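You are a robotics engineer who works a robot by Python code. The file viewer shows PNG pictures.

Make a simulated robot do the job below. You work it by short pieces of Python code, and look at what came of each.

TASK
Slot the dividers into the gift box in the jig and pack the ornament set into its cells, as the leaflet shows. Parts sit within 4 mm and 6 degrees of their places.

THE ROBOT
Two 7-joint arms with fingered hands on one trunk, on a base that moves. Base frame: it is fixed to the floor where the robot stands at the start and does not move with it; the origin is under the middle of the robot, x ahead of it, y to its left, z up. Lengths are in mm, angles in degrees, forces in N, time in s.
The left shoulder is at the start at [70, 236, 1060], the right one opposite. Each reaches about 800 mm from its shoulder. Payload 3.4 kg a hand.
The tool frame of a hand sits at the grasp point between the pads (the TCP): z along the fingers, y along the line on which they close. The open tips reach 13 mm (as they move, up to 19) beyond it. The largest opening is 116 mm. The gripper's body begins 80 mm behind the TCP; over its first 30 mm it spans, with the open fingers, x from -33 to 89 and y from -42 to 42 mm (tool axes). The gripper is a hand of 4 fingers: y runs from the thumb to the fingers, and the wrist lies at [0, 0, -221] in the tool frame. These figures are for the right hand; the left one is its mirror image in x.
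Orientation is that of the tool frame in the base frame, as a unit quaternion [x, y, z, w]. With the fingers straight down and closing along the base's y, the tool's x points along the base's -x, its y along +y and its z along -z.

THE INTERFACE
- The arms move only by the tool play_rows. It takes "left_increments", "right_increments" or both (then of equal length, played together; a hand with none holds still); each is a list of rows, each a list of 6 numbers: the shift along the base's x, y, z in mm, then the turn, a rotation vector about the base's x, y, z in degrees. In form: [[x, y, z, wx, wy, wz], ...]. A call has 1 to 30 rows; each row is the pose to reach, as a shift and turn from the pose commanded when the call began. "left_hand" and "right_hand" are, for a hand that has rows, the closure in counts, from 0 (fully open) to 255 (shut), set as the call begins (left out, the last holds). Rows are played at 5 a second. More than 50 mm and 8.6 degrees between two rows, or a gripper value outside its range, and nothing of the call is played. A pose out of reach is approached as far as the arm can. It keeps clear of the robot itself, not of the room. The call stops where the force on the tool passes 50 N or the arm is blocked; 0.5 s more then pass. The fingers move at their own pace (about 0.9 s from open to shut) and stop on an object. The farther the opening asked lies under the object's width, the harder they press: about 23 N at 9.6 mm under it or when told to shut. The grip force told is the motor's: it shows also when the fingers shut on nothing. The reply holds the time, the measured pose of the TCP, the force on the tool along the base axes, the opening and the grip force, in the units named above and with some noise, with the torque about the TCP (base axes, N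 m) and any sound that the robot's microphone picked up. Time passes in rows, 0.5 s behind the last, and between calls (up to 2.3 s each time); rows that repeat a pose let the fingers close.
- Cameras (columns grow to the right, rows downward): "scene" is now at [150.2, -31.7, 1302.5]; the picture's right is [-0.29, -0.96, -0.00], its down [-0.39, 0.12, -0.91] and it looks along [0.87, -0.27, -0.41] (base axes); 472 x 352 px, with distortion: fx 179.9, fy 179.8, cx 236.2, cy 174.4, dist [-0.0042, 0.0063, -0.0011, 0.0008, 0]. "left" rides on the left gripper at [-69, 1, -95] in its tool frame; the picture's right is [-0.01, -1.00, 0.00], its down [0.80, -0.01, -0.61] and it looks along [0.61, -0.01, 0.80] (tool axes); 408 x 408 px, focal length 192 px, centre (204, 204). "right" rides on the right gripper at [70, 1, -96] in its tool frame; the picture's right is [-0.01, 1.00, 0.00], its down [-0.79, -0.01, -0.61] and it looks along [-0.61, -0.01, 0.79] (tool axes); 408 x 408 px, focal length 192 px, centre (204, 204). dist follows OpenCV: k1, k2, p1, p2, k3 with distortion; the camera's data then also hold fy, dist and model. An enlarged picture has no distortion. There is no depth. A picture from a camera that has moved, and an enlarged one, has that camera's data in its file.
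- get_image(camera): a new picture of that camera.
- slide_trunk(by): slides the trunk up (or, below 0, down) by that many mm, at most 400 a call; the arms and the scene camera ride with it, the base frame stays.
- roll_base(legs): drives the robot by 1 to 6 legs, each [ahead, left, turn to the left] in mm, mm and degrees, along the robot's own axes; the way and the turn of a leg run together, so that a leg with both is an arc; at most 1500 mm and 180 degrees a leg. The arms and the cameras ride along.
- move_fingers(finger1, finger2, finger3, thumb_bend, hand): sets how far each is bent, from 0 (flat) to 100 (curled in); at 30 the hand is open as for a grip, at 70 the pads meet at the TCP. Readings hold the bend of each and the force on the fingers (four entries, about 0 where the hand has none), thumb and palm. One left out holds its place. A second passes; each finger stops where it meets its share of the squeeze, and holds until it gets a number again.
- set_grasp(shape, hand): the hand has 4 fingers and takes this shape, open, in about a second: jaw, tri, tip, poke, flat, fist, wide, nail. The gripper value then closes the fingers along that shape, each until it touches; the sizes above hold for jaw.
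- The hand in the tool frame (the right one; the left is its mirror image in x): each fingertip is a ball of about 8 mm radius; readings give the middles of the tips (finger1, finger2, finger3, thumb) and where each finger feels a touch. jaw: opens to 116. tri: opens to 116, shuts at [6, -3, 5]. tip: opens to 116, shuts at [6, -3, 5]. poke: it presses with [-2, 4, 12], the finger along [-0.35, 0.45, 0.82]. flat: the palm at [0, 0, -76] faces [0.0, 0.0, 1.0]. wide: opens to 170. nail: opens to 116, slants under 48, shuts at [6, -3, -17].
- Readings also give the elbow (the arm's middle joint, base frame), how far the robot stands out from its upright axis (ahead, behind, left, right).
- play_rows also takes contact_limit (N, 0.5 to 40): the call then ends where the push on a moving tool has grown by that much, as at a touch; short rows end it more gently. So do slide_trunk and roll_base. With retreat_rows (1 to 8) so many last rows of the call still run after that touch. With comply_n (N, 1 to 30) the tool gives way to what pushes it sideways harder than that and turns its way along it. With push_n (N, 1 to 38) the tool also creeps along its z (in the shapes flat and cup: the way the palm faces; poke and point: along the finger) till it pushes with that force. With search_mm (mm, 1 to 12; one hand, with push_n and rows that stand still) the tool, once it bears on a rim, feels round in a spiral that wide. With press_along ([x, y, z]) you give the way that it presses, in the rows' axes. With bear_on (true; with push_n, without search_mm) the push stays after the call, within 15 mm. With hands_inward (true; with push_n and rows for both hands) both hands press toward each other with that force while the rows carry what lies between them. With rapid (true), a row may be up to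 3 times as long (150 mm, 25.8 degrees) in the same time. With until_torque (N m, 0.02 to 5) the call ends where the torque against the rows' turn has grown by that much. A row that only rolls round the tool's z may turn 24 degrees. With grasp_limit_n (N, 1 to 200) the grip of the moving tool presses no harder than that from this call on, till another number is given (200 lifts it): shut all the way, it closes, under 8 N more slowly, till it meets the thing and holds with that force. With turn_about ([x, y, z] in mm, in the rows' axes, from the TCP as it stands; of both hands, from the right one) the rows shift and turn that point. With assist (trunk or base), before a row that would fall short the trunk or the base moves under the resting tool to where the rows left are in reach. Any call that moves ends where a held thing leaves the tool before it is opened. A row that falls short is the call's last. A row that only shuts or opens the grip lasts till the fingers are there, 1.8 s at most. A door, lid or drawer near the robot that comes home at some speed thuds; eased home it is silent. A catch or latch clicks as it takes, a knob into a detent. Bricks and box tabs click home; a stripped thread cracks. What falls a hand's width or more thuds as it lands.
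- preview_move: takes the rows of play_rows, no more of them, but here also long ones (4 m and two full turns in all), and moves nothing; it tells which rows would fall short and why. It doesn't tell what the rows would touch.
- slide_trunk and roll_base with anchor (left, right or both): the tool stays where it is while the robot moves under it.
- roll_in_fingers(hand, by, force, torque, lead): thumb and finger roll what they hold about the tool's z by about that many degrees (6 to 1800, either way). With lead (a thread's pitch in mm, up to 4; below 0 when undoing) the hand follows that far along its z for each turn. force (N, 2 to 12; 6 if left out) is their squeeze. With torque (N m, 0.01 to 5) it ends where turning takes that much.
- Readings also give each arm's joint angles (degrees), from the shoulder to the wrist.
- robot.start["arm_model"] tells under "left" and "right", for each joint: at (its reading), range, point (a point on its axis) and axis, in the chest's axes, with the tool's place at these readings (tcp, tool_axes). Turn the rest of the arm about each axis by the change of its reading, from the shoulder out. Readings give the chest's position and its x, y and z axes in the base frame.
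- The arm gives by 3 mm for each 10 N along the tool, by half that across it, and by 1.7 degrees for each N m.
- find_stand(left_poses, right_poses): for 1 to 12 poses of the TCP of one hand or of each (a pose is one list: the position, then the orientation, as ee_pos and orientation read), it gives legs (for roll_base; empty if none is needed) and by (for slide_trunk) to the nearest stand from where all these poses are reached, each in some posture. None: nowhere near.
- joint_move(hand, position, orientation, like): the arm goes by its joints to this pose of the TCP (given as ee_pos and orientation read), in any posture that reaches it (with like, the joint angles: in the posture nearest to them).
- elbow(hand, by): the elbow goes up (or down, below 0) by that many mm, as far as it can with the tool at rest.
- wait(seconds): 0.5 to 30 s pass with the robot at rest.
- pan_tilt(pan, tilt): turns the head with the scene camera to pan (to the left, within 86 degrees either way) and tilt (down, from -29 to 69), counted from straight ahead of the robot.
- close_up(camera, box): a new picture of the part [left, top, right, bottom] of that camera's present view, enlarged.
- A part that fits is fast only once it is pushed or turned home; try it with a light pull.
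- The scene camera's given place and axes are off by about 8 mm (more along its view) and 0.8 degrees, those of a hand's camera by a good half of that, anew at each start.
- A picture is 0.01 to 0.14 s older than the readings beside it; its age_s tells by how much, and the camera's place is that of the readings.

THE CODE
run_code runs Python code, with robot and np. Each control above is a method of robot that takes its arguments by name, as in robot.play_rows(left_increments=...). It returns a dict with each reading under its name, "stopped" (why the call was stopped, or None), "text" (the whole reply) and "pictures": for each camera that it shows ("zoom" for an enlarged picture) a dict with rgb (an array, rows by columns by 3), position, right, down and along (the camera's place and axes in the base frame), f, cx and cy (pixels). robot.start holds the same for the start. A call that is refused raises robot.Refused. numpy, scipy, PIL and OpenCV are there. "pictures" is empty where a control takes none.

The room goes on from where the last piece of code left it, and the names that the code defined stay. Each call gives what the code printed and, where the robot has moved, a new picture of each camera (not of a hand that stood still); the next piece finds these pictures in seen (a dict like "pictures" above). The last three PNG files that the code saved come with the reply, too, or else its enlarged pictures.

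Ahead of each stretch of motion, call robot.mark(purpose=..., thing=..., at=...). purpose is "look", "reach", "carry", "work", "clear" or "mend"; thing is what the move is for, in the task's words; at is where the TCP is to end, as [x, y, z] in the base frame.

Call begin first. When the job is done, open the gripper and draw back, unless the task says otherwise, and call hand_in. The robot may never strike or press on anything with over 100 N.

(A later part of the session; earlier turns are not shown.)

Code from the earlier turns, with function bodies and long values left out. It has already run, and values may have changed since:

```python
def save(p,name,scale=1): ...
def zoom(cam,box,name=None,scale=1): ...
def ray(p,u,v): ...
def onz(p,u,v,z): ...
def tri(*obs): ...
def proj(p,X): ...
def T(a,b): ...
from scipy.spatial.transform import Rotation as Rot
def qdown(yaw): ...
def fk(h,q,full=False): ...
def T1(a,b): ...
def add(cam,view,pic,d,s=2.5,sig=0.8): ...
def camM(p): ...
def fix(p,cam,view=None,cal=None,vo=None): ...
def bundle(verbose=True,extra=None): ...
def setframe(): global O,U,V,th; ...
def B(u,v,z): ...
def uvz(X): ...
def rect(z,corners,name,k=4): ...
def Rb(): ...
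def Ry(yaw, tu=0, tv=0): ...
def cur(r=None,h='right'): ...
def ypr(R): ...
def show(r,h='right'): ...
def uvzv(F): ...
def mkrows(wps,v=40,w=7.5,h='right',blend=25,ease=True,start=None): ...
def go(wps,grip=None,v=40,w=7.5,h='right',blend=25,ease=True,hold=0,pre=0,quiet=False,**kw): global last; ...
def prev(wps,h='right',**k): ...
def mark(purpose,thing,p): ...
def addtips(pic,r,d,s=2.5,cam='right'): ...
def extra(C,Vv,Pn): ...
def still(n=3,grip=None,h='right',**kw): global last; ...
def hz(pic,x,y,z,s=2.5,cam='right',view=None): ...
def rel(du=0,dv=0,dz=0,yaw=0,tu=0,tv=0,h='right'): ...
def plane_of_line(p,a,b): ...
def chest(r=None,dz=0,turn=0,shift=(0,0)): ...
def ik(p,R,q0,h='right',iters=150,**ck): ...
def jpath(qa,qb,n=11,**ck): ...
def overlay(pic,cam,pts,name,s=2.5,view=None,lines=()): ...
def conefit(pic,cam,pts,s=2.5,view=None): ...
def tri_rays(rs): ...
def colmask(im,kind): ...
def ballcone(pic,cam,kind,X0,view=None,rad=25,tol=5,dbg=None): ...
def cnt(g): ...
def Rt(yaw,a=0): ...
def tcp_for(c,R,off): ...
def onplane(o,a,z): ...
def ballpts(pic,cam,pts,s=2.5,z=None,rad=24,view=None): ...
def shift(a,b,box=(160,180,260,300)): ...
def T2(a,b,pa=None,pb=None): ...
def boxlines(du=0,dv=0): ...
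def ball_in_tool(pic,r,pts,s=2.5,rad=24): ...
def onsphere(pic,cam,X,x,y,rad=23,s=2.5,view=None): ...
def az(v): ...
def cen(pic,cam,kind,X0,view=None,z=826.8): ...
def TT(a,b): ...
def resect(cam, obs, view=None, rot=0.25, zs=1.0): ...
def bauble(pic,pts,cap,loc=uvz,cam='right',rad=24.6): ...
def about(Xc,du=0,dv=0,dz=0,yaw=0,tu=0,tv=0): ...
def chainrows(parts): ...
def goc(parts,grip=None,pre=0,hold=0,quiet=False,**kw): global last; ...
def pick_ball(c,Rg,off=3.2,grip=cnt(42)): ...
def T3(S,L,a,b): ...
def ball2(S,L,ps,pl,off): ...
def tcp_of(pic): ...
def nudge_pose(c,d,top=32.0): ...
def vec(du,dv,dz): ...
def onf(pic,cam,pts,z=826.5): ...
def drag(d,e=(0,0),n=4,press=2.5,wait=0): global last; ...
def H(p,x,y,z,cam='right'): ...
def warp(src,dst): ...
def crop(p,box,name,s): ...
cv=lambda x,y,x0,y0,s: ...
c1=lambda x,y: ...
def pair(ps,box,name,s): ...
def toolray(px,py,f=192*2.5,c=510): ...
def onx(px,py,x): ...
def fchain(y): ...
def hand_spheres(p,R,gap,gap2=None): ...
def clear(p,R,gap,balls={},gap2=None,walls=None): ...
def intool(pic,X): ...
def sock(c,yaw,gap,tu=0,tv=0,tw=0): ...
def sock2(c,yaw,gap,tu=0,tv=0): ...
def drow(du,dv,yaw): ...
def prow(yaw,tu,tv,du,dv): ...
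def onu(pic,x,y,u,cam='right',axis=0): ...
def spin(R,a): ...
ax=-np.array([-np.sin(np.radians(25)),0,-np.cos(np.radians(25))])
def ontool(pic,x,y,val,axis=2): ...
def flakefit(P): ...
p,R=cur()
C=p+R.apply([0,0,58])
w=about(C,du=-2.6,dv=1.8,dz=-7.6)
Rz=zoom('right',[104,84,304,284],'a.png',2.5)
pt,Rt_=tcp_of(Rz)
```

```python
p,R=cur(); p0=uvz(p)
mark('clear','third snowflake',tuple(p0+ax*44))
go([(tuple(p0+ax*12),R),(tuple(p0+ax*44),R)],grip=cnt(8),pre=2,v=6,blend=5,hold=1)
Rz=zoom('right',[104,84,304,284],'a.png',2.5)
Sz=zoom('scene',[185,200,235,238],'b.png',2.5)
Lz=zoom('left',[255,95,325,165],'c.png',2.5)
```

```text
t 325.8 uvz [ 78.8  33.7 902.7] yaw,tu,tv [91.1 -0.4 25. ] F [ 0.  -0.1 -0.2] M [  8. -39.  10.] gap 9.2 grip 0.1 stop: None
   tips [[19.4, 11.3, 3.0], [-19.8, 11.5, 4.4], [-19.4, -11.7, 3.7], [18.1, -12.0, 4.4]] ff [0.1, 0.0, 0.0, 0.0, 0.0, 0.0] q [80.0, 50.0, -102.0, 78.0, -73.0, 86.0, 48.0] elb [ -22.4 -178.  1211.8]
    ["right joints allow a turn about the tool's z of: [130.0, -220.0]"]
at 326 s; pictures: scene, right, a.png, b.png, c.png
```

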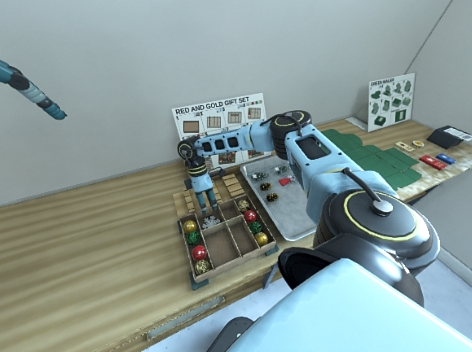

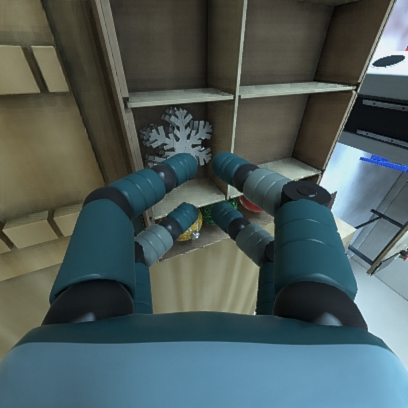

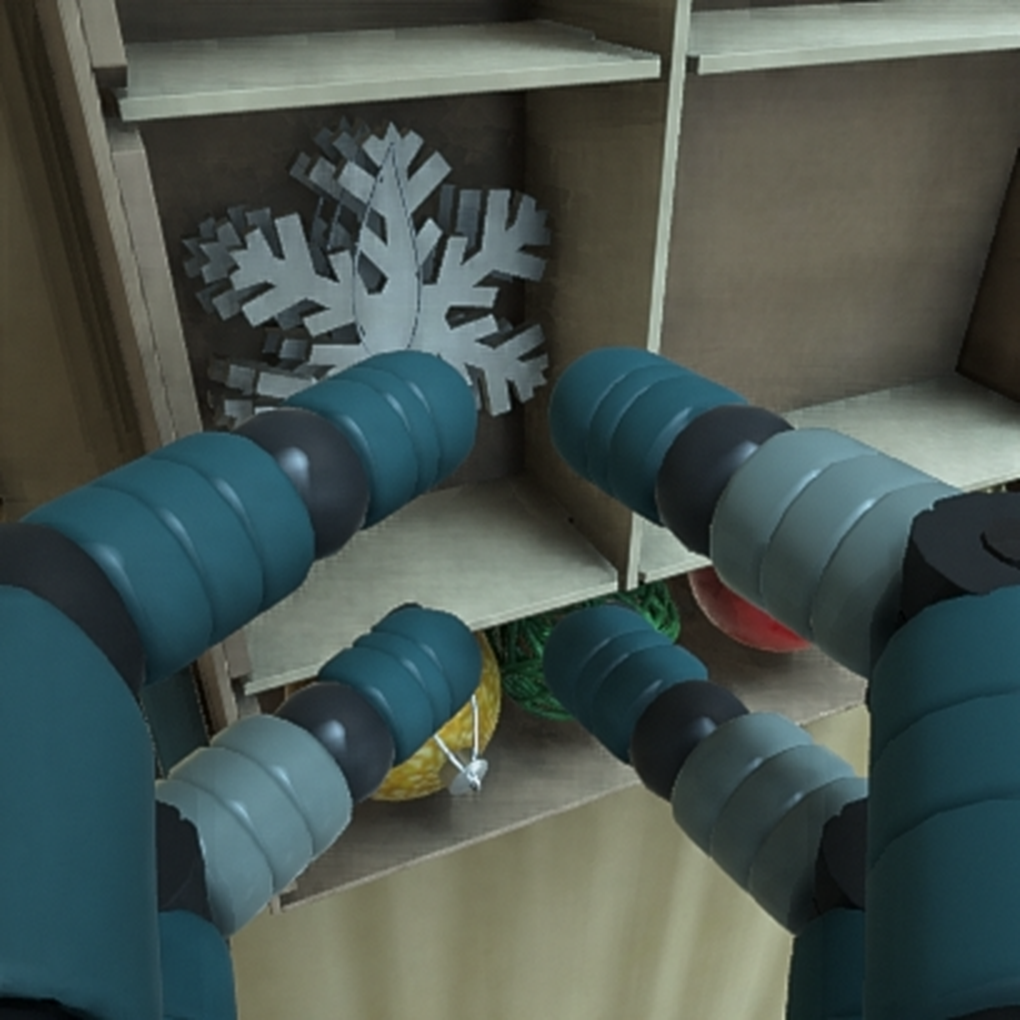

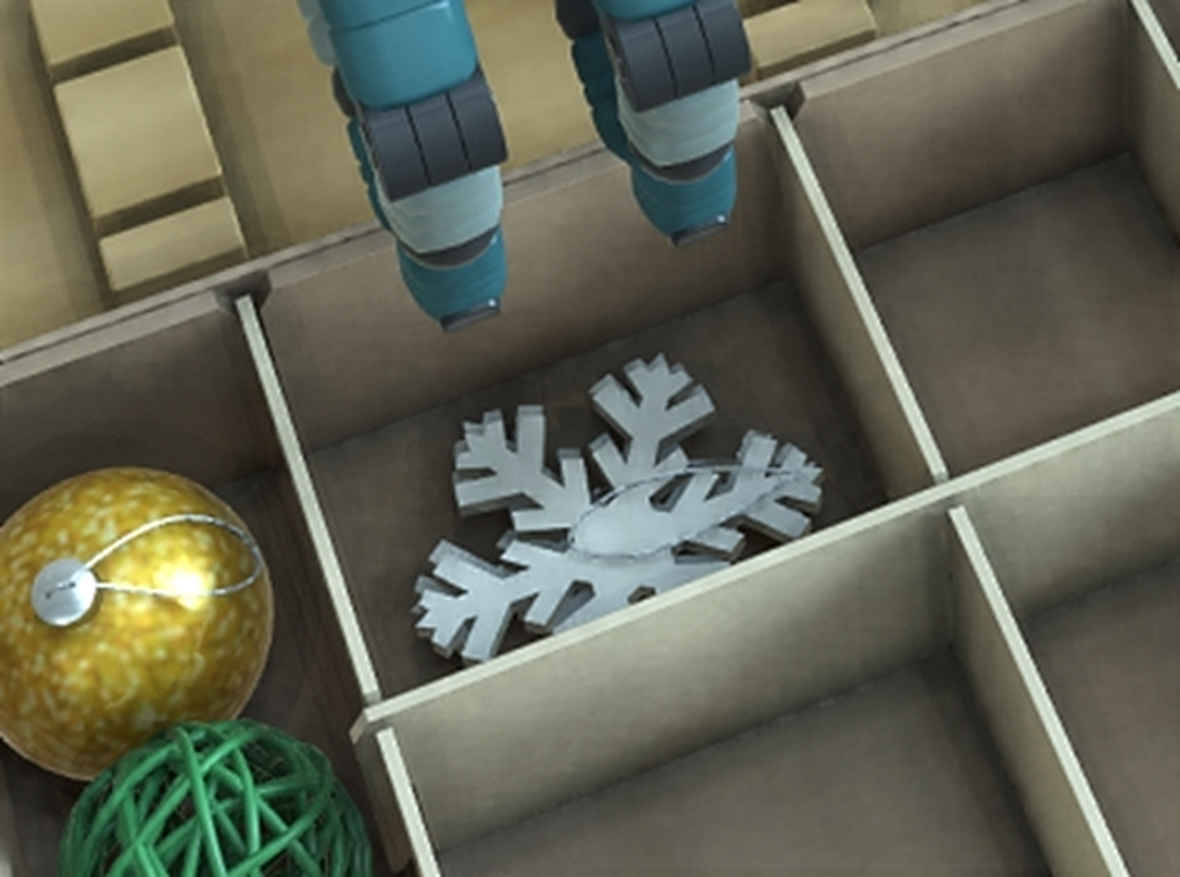

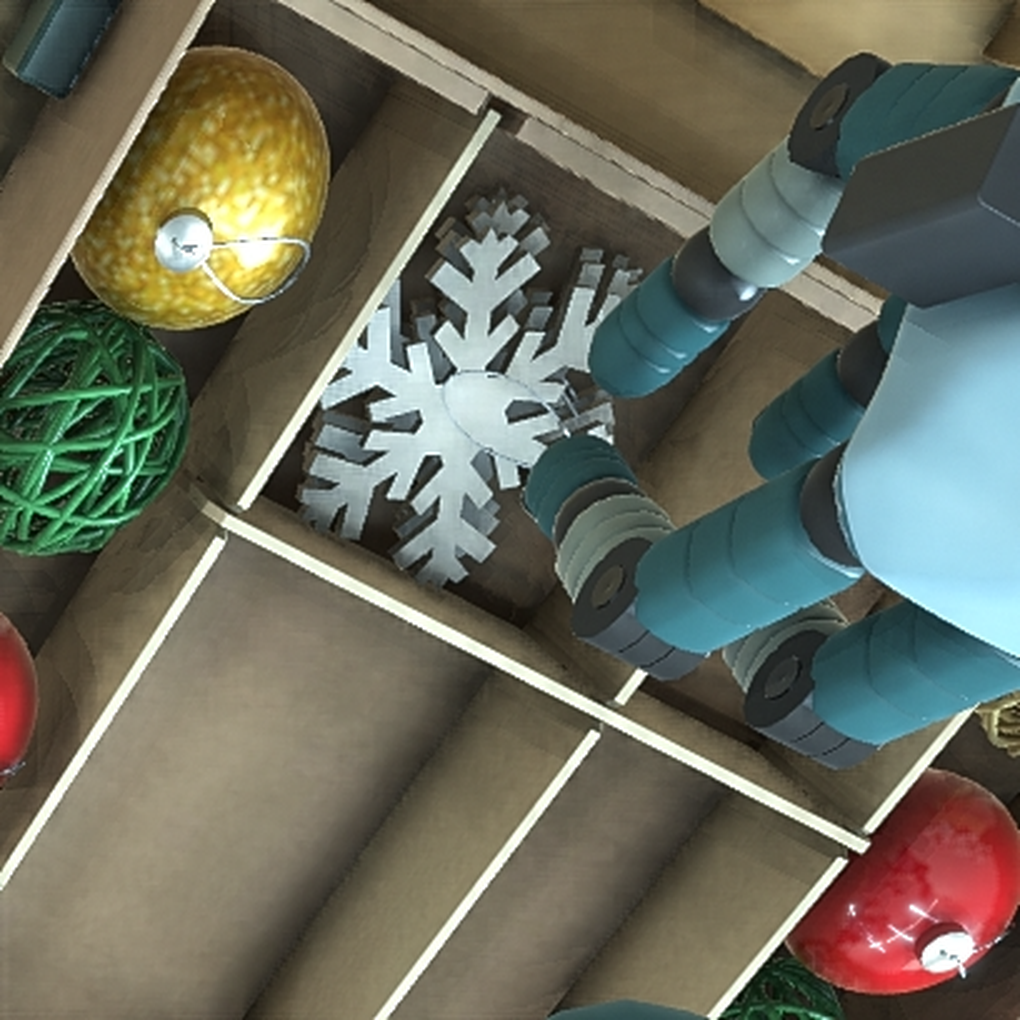

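```python
zt=814.7
print('hand',flakefit({-90:H(Rz,391,120,zt),-30:H(Rz,228,253,zt),-150:H(Rz,553,209,zt),150:H(Rz,551,367,zt)}),H(Rz,526,91,803.3),H(Rz,400,497,803.3),H(Rz,300,109,853.8),H(Rz,147,152,854.2))
mark('mend','third snowflake',(-4,33.5,826.5))
go([((20,33.5,905),Ry(90,0,7)),((-4,33.7,888),Ry(90)),((-4,33.7,832),Ry(90))],grip=0,v=20,blend=10)
go([rel(dz=-8)],v=1.3,ease=False,contact_limit=1.5)
Rz=zoom('right',[30,115,160,245],'a.png',2.5)
Lz=zoom('left',[255,95,325,165],'c.png',2.5)
```

```text
hand (array([62.1, 31.8, 35.5,  2.4]), np.float64(1.5)) [ 32.2  -4.6 803.3] [ 62.6  77.4 803.3] [ 88.8 -13.1 853.8] [108.7  -9.6 854.2]
t 328.1 uvz [ -3.1  34.1 833.1] yaw,tu,tv [89.8  0.1 -0.1] F [ 0.4 -0.1 -0.4] M [  2. -10.   0.] gap 115.4 grip 0.0 stop: None
   tips [[19.2, 66.7, 4.7], [-19.3, 65.9, 5.3], [-19.0, -65.4, 4.8], [17.6, -65.4, 4.4]] ff [0.0, 0.0, 0.0, 0.1, 0.0, 0.1] q [78.0, 62.0, -114.0, 117.0, -114.0, 62.0, 87.0] elb [ -48.5 -227.  1207.7]
    ["right joints allow a turn about the tool's z of: [90.0, -260.0]"]
t 330.1 uvz [ -4.7  32.5 826.9] yaw,tu,tv [89.8  0.1 -0.2] F [-0.3  0.3  1.7] M [-61. -52.  20.] gap 115.4 grip 0.0 stop: stopped in row 7 (right hand): the force on the tool changed by as much as was asked; the commanded pose now lies on the row's line, as far along as the tool got
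   tips [[19.2, 66.7, 4.7], [-19.3, 65.9, 5.3], [-19.0, -65.4, 4.8], [17.6, -65.4, 4.4]] ff [0.0, 0.1, 0.4, 0.1, 0.4, 0.1] q [77.0, 61.0, -114.0, 116.0, -114.0, 61.0, 87.0] elb [ -50.7 -227.3 1205.4]
    ["right joints allow a turn about the tool's z of: [90.0, -260.0]", "stopped in row 7 (right hand): the force on the tool changed by as much as was asked; the commanded pose now lies on the row's line, as far along as the tool got", 'right_touch: [-, -, [-19.5, -66.6, 12.4], [18.6, -66.1, 11.2]]']
at 330 s; pictures: scene, right, a.png, c.png
```

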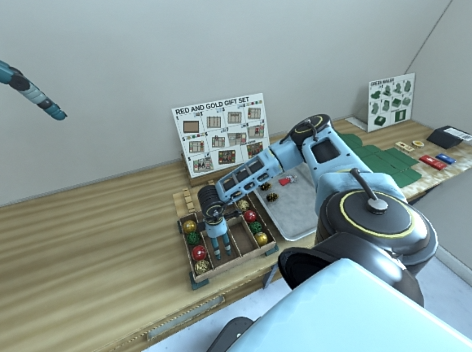

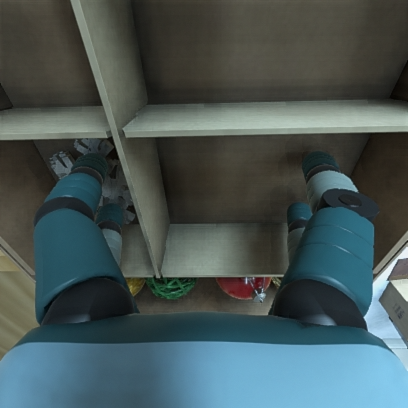

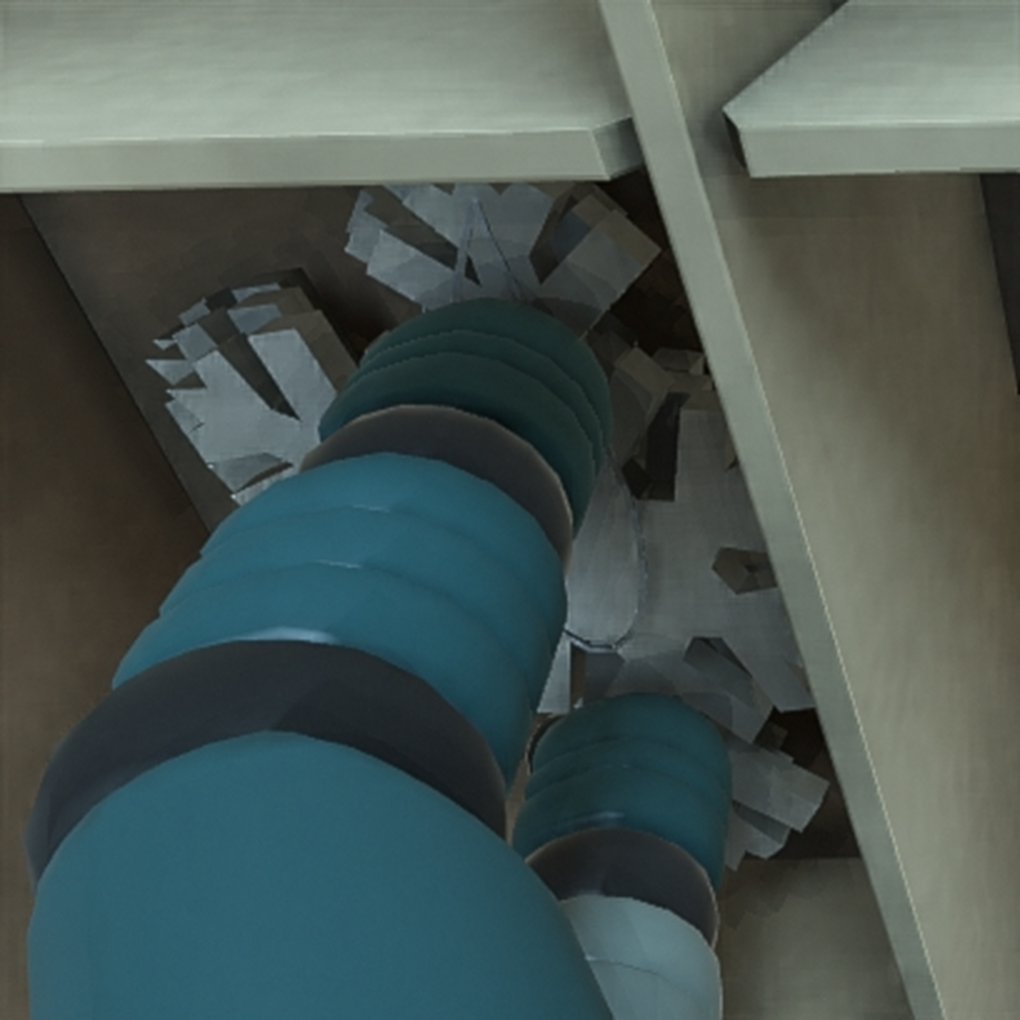

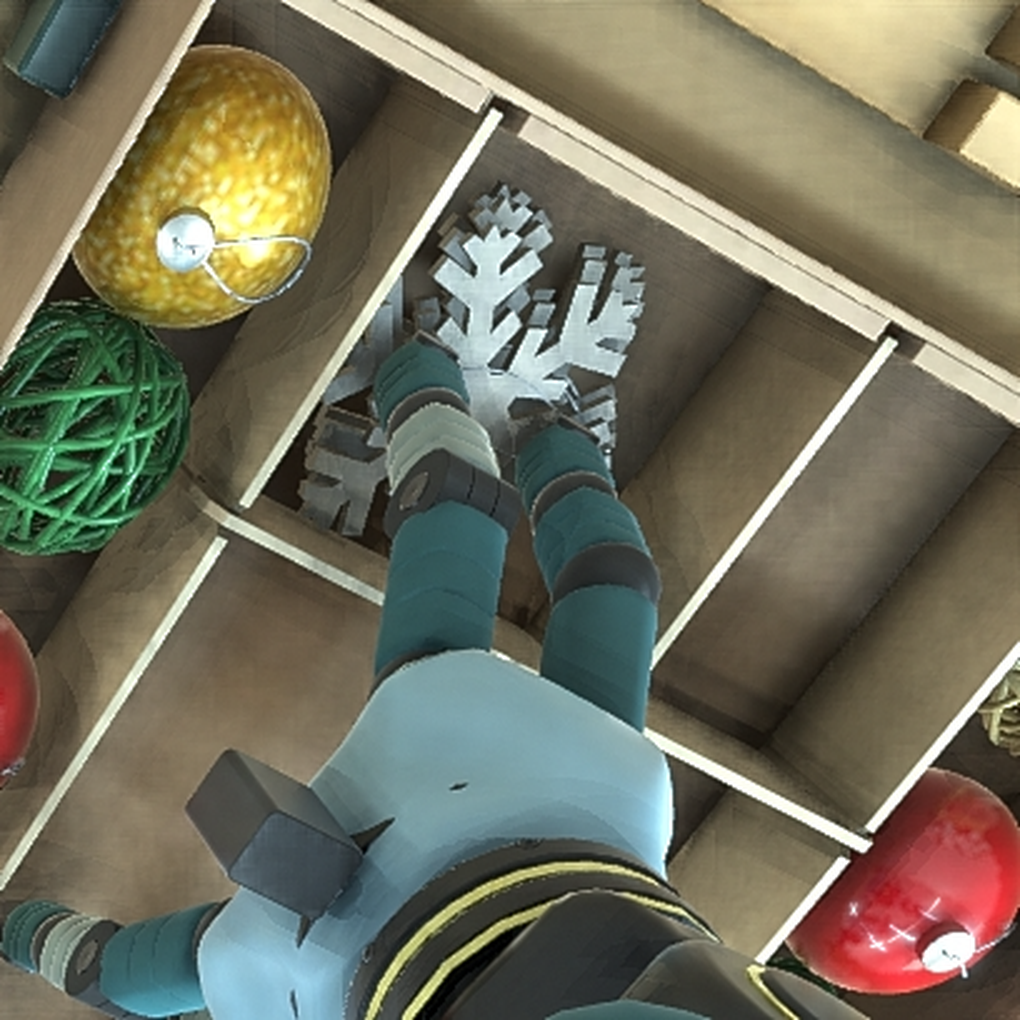

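```python
go([rel(du=3,dz=-0.35),rel(du=16,dz=-0.35)],v=3,blend=1,hold=1)
Rz=zoom('right',[30,115,160,245],'a.png',2.5)
Lz=zoom('left',[255,95,325,165],'c.png',2.5)
```

```text
t 331.9 uvz [ 11.4  33.  827. ] yaw,tu,tv [89.8  0.1 -0.4] F [-0.7 -0.4  1.5] M [  28. -147.  -20.] gap 115.3 grip 0.0 stop: None
   tips [[19.2, 66.7, 4.7], [-19.3, 65.9, 5.3], [-19.0, -65.4, 4.8], [17.6, -65.4, 4.4]] ff [0.0, 0.0, 1.6, 0.0, 0.6, 0.0] q [77.0, 60.0, -114.0, 113.0, -112.0, 61.0, 84.0] elb [ -47.6 -222.8 1204.3]
    ["right joints allow a turn about the tool's z of: [90.0, -260.0]", 'right_touch: [-, -, [-19.1, -65.9, 12.2], [19.0, -65.7, 12.4]]']
at 332 s; pictures: scene, right, a.png, c.png
```

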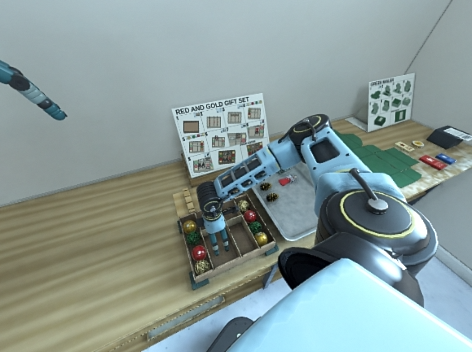

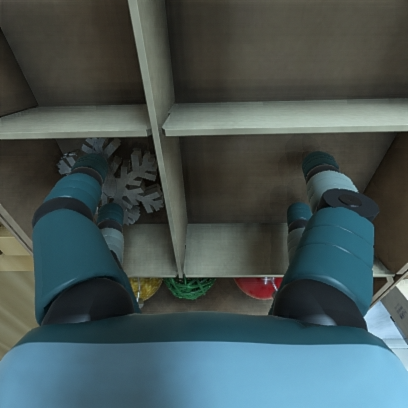

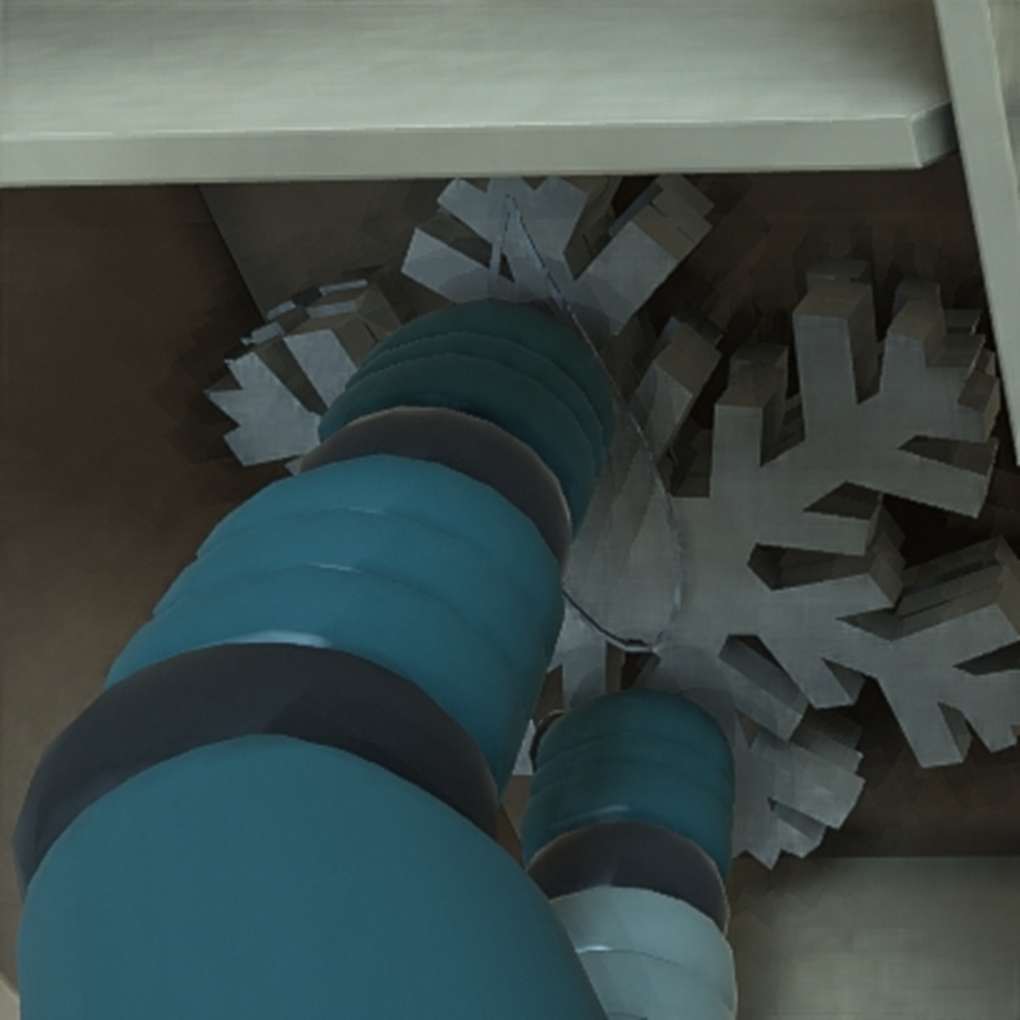

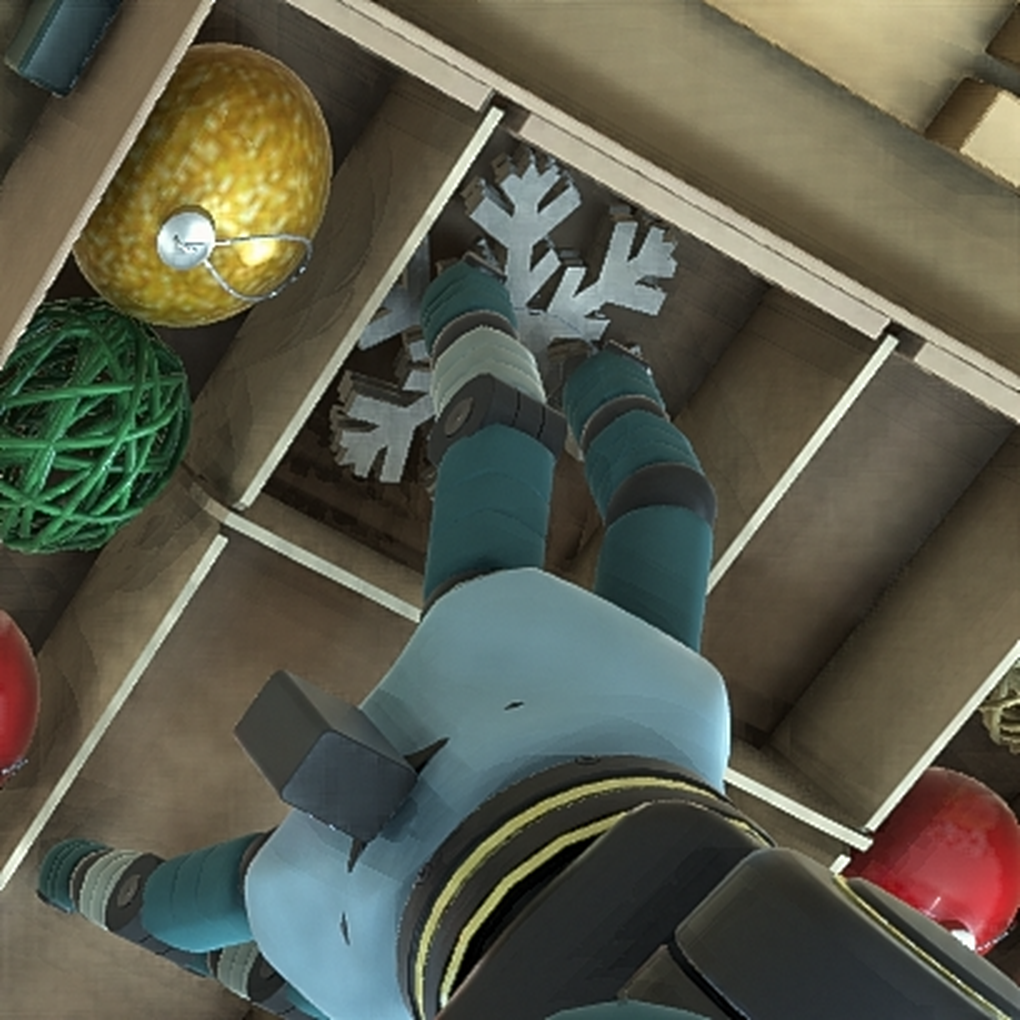

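```python
go([rel(du=-10.2,dv=0.2,dz=0.05)],v=2.5,hold=1)
Rz=zoom('right',[30,115,160,245],'a.png',2.5)
Lz=zoom('left',[255,95,325,165],'c.png',2.5)
```

```text
t 333.5 uvz [  1.9  34.7 827. ] yaw,tu,tv [89.8  0.  -0.3] F [0.4 0.4 0.7] M [ -3. -92. -20.] gap 116.0 grip 0.1 stop: None
   tips [[19.2, 66.7, 4.7], [-19.3, 65.9, 5.3], [-19.7, -67.4, 4.2], [18.6, -66.2, 4.4]] ff [0.0, 0.0, 0.6, 0.1, 1.0, 0.0] q [76.0, 61.0, -114.0, 115.0, -114.0, 61.0, 86.0] elb [ -48.5 -223.  1206.4]
    ["right joints allow a turn about the tool's z of: [90.0, -260.0]", 'right_touch: [-, -, [-18.8, -66.0, 11.9], [18.8, -65.2, 10.9]]']
at 334 s; pictures: scene, right, a.png, c.png
```

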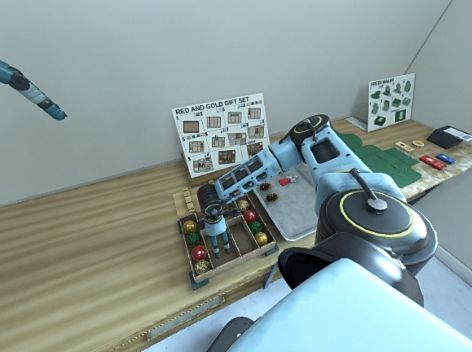

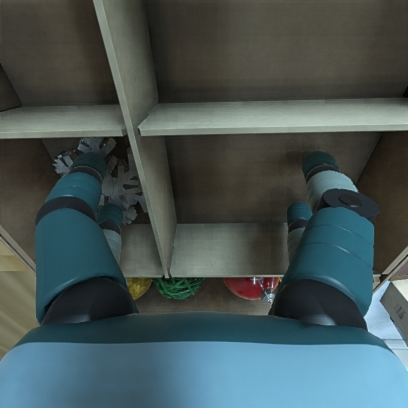

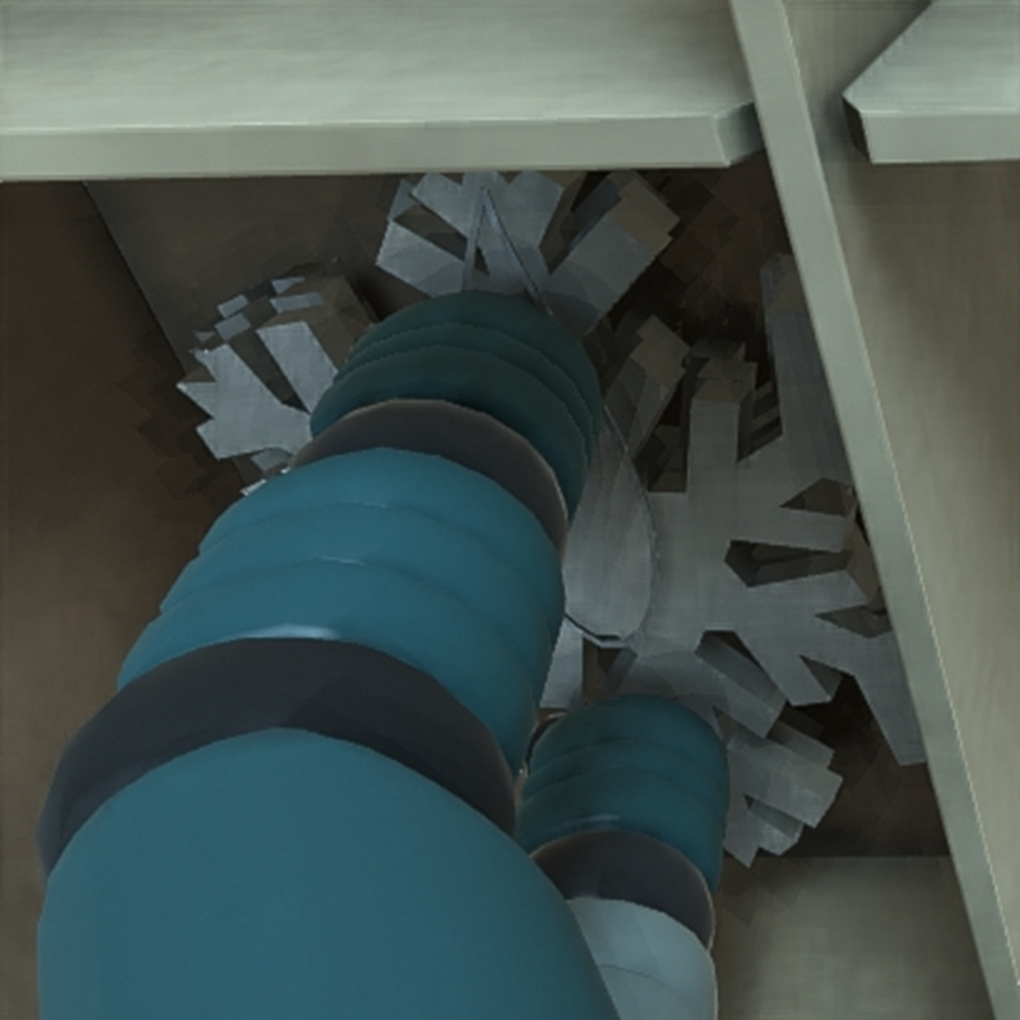

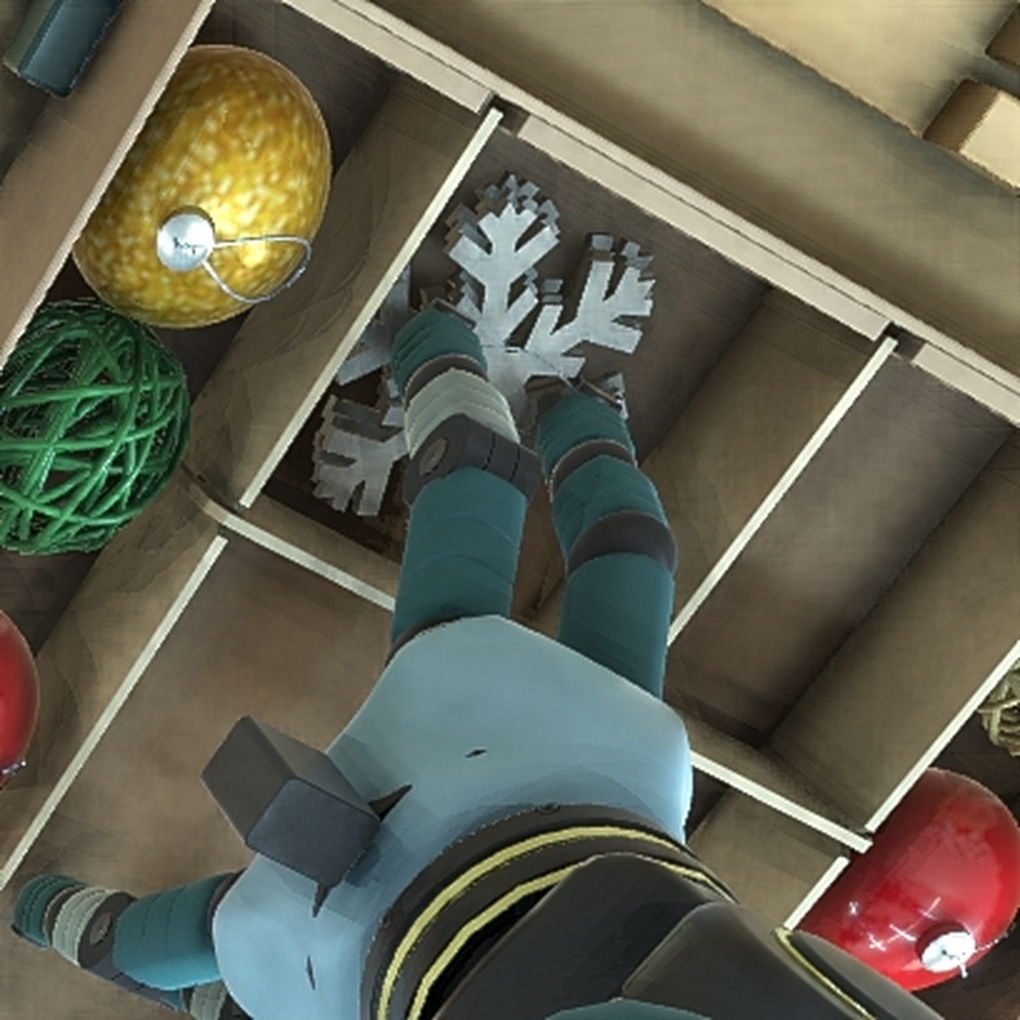

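```python
print('f1',H(Lz,511,172,807.1,'left'),'f2',H(Lz,511,186,810.9,'left'),'f3',H(Lz,510,202,814.7,'left'),H(Lz,656,281,814.7,'left'),H(Lz,312,495,814.7,'left'),'walls',H(Lz,370,312,853.8,'left'),H(Lz,750,523,853.8,'left'),H(Lz,300,551,853.8,'left'),H(Lz,600,178,854.2,'left'))
p0=uvz(cur()[0])
mark('clear','third snowflake',(p0[0],p0[1],886))
go([((p0[0],p0[1],840),Ry(90)),((p0[0],p0[1],886),Ry(90))],v=22,blend=3)
mark('reach','first pine cone',(76.5,-252,824))
go([((p0[0]+8,p0[1]-30,905),Ry(90)),((74,-240,900),Ry(90)),((76.5,-252,862),Ry(90))],grip=cnt(44),v=36,blend=18)
Rz=zoom('right',[104,64,304,264],'a.png',2.5)
Sz=zoom('scene',[185,200,235,238],'b.png',2.5)
Lz=zoom('left',[255,95,325,165],'c.png',2.5)
```

```text
f1 [104.3  53.8 807.1] f2 [102.2  53.8 810.9] f3 [ 99.8  53.7 814.7] [100.8  17.4 814.7] [ 37.4  54.1 814.7] walls [ 73.1  82.5 853.8] [ 73.6 -10.7 853.8] [ 31.3  66.8 853.8] [109.8  58.8 854.2]
t 335.1 uvz [  1.9  33.5 886.1] yaw,tu,tv [90.3  0.1  0.3] F [-0.4 -0.2  1.4] M [ 24.  35. -20.] gap 116.0 grip 0.1 stop: None
   tips [[19.2, 66.7, 4.7], [-19.3, 65.9, 5.3], [-18.6, -65.8, 5.0], [18.3, -66.3, 4.8]] ff [0.0, 0.1, 0.0, 0.0, 0.0, 0.0] q [82.0, 66.0, -110.0, 122.0, -108.0, 69.0, 84.0] elb [ -54.1 -246.3 1224.2]
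    ["right joints allow a turn about the tool's z of: [90.0, -260.0]"]
t 337.8 uvz [  76.5 -253.3  861.4] yaw,tu,tv [89.6 -0.2 -0. ] F [-0.4 -0.2 -1.1] M [-47. -19. -20.] gap 43.4 grip 0.1 stop: None
   tips [[18.7, 29.8, 4.7], [-19.5, 30.0, 4.7], [-19.7, -30.2, 4.7], [17.6, -29.7, 4.9]] ff [0.0, 0.0, 0.0, 0.1, 0.0, 0.0] q [82.0, 98.0, -113.0, 98.0, -94.0, 59.0, 26.0] elb [-175.6 -336.7 1239.5]
    ["right joints allow a turn about the tool's z of: [140.0, -190.0]"]
at 338 s; pictures: scene, right, a.png, b.png, c.png
```

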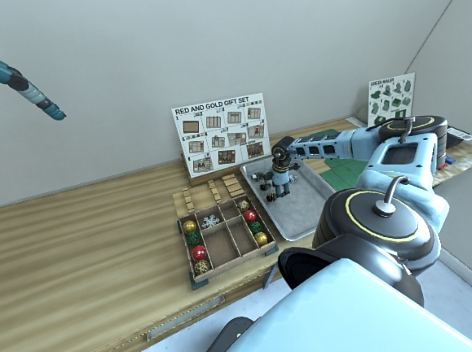

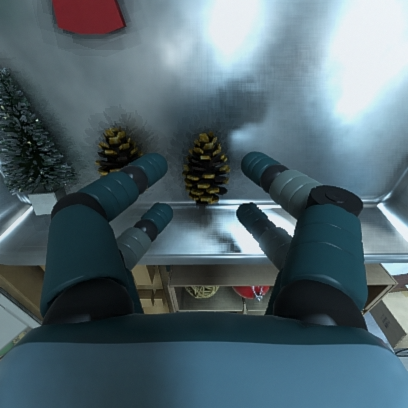

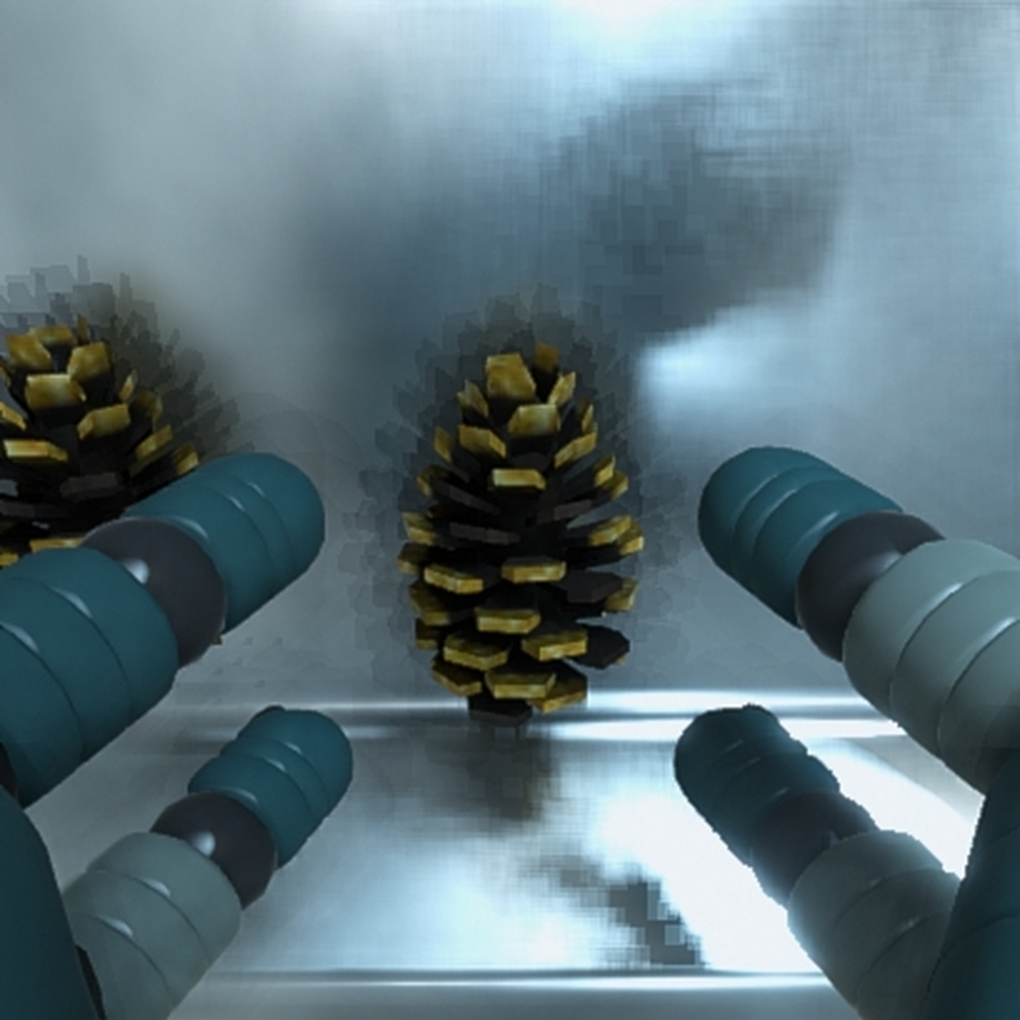

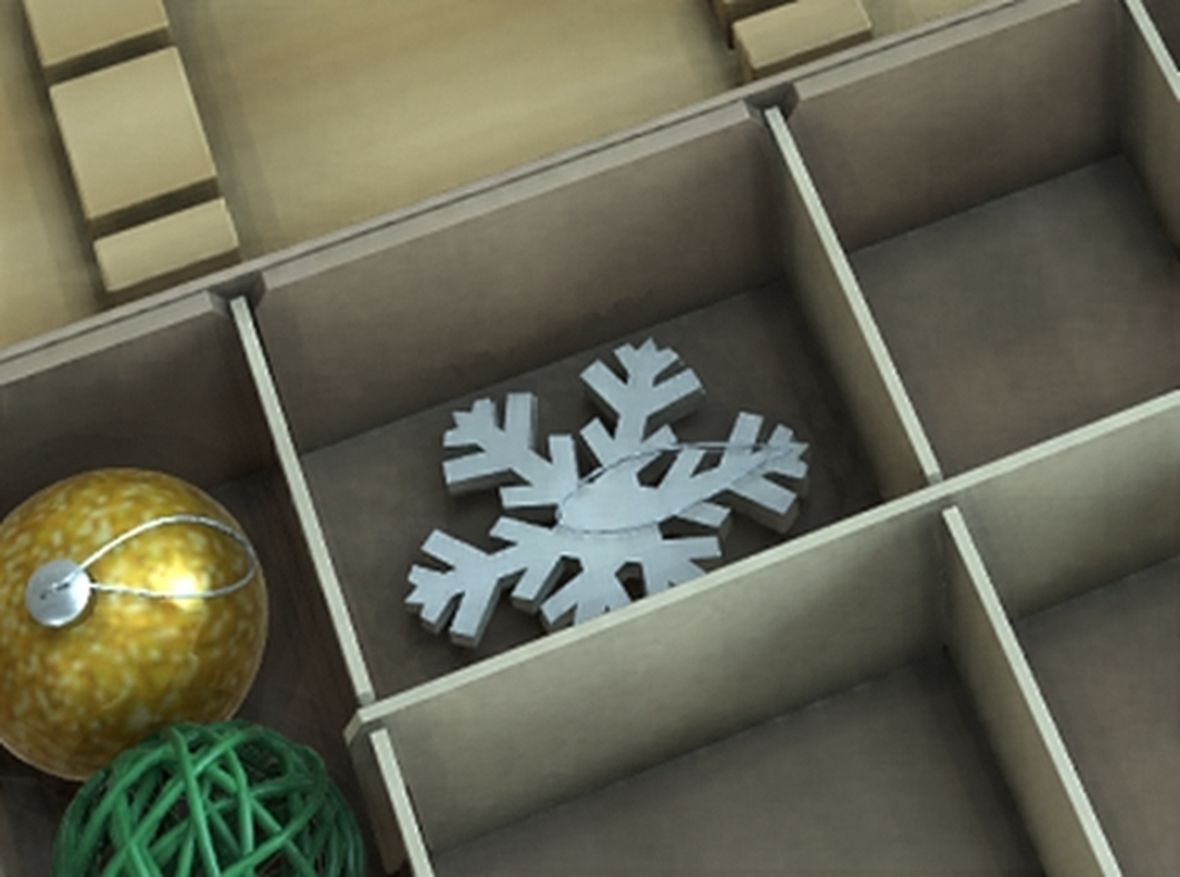

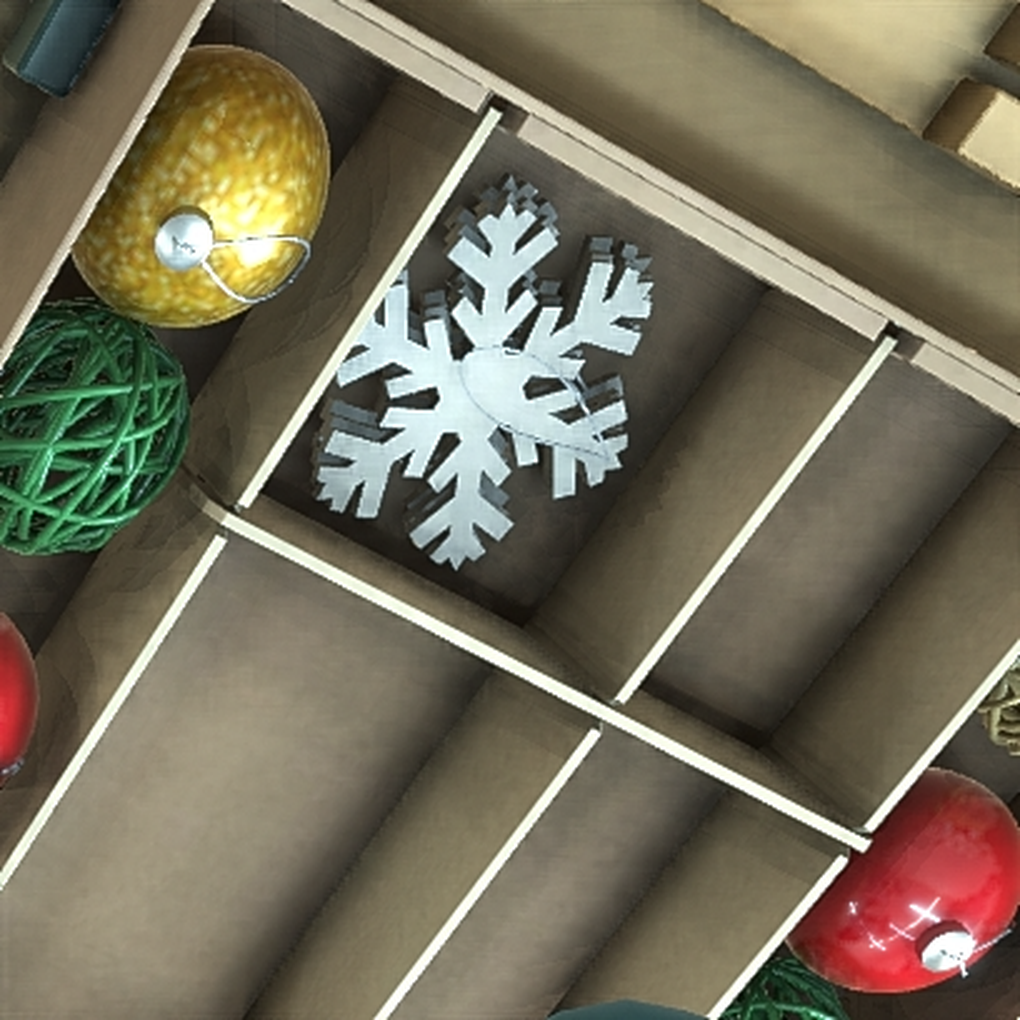

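```python
zt=814.7
print('scene',flakefit({90:H(Sz,403,600,zt,'scene'),-90:H(Sz,810,445,zt,'scene'),-30:H(Sz,651,336,zt,'scene'),30:H(Sz,451,410,zt,'scene')}), H(Sz,297,500,853.8,'scene'),H(Sz,893,372,853.8,'scene'),H(Sz,660,595,853.8,'scene'),H(Sz,550,371,803.3,'scene'),H(Sz,500,203,854.2,'scene'))
print('left',flakefit({30:H(Lz,510,203,zt,'left'),150:H(Lz,315,498,zt,'left'),-150:H(Lz,457,573,zt,'left'),-90:H(Lz,623,467,zt,'left'),-30:H(Lz,656,282,zt,'left')}),H(Lz,370,311,853.8,'left'),H(Lz,750,523,853.8,'left'),H(Lz,420,615,853.8,'left'),H(Lz,600,180,854.2,'left'),H(Lz,400,560,803.3,'left'))
print('f1',H(Lz,511,172,807.1,'left'),'f2',H(Lz,511,187,810.9,'left'))
R_c1=Rz
pt,Rt_=tcp_of(Rz); print(uvz(pt),ypr(Rt_))
for nm,(x,y,z) in dict(tip=(525,350,818),L=(398,562,819),R=(643,540,819),L2=(408,600,819),R2=(637,595,819),L3=(435,440,818),R3=(597,440,818),L4=(433,675,820),R4=(628,648,820),base=(510,715,830)).items():
    X=hz(Rz,x,y,z,cam='right'); print(nm,np.round(X,1),intool(Rz,B(*X)))
z=zoom('right',[165,120,255,210],'a.png',2.5)
z2=zoom('scene',[255,170,300,204],'b.png',2.5)
```

```text
scene (array([66.1, 34.4, 36.3,  0.6]), np.float64(0.2)) [ 67.   82.4 853.8] [ 51.2 -13.5 853.8] [ 28.2  34.2 853.8] [105.2  34.1 803.3] [107.9  36.4 854.2]
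left (array([68.7, 34.8, 36.4,  1. ]), np.float64(0.6)) [ 73.1  82.4 853.8] [ 73.6 -11.  853.8] [ 31.2  36.7 853.8] [109.5  58.4 854.2] [ 33.3  23.  803.3]
f1 [104.2  53.6 807.1] f2 [102.   53.5 810.9]
[  76.8 -251.9  861.6] [90.  -0.1 -0.2]
tip [  75.2 -280.1  818. ] [28.1  1.8 43.7]
L [  95.7 -247.2  819. ] [ -4.8 -18.7  42.7]
R [  56.6 -250.8  819. ] [-1.1 20.4 42.6]
L2 [  94.6 -240.1  819. ] [-11.8 -17.6  42.7]
R2 [  56.9 -240.8  819. ] [-11.1  20.1  42.6]
L3 [  88.7 -267.   818. ] [ 15.1 -11.7  43.7]
R3 [  64.5 -266.8  818. ] [14.9 12.5 43.6]
L4 [  91.3 -225.7  820. ] [-26.2 -14.3  41.7]
R4 [  57.9 -231.   820. ] [-20.9  19.1  41.5]
base [  77.9 -224.5  830. ] [-27.4  -0.9  31.6]
at 338 s; pictures: a.png, b.png
```

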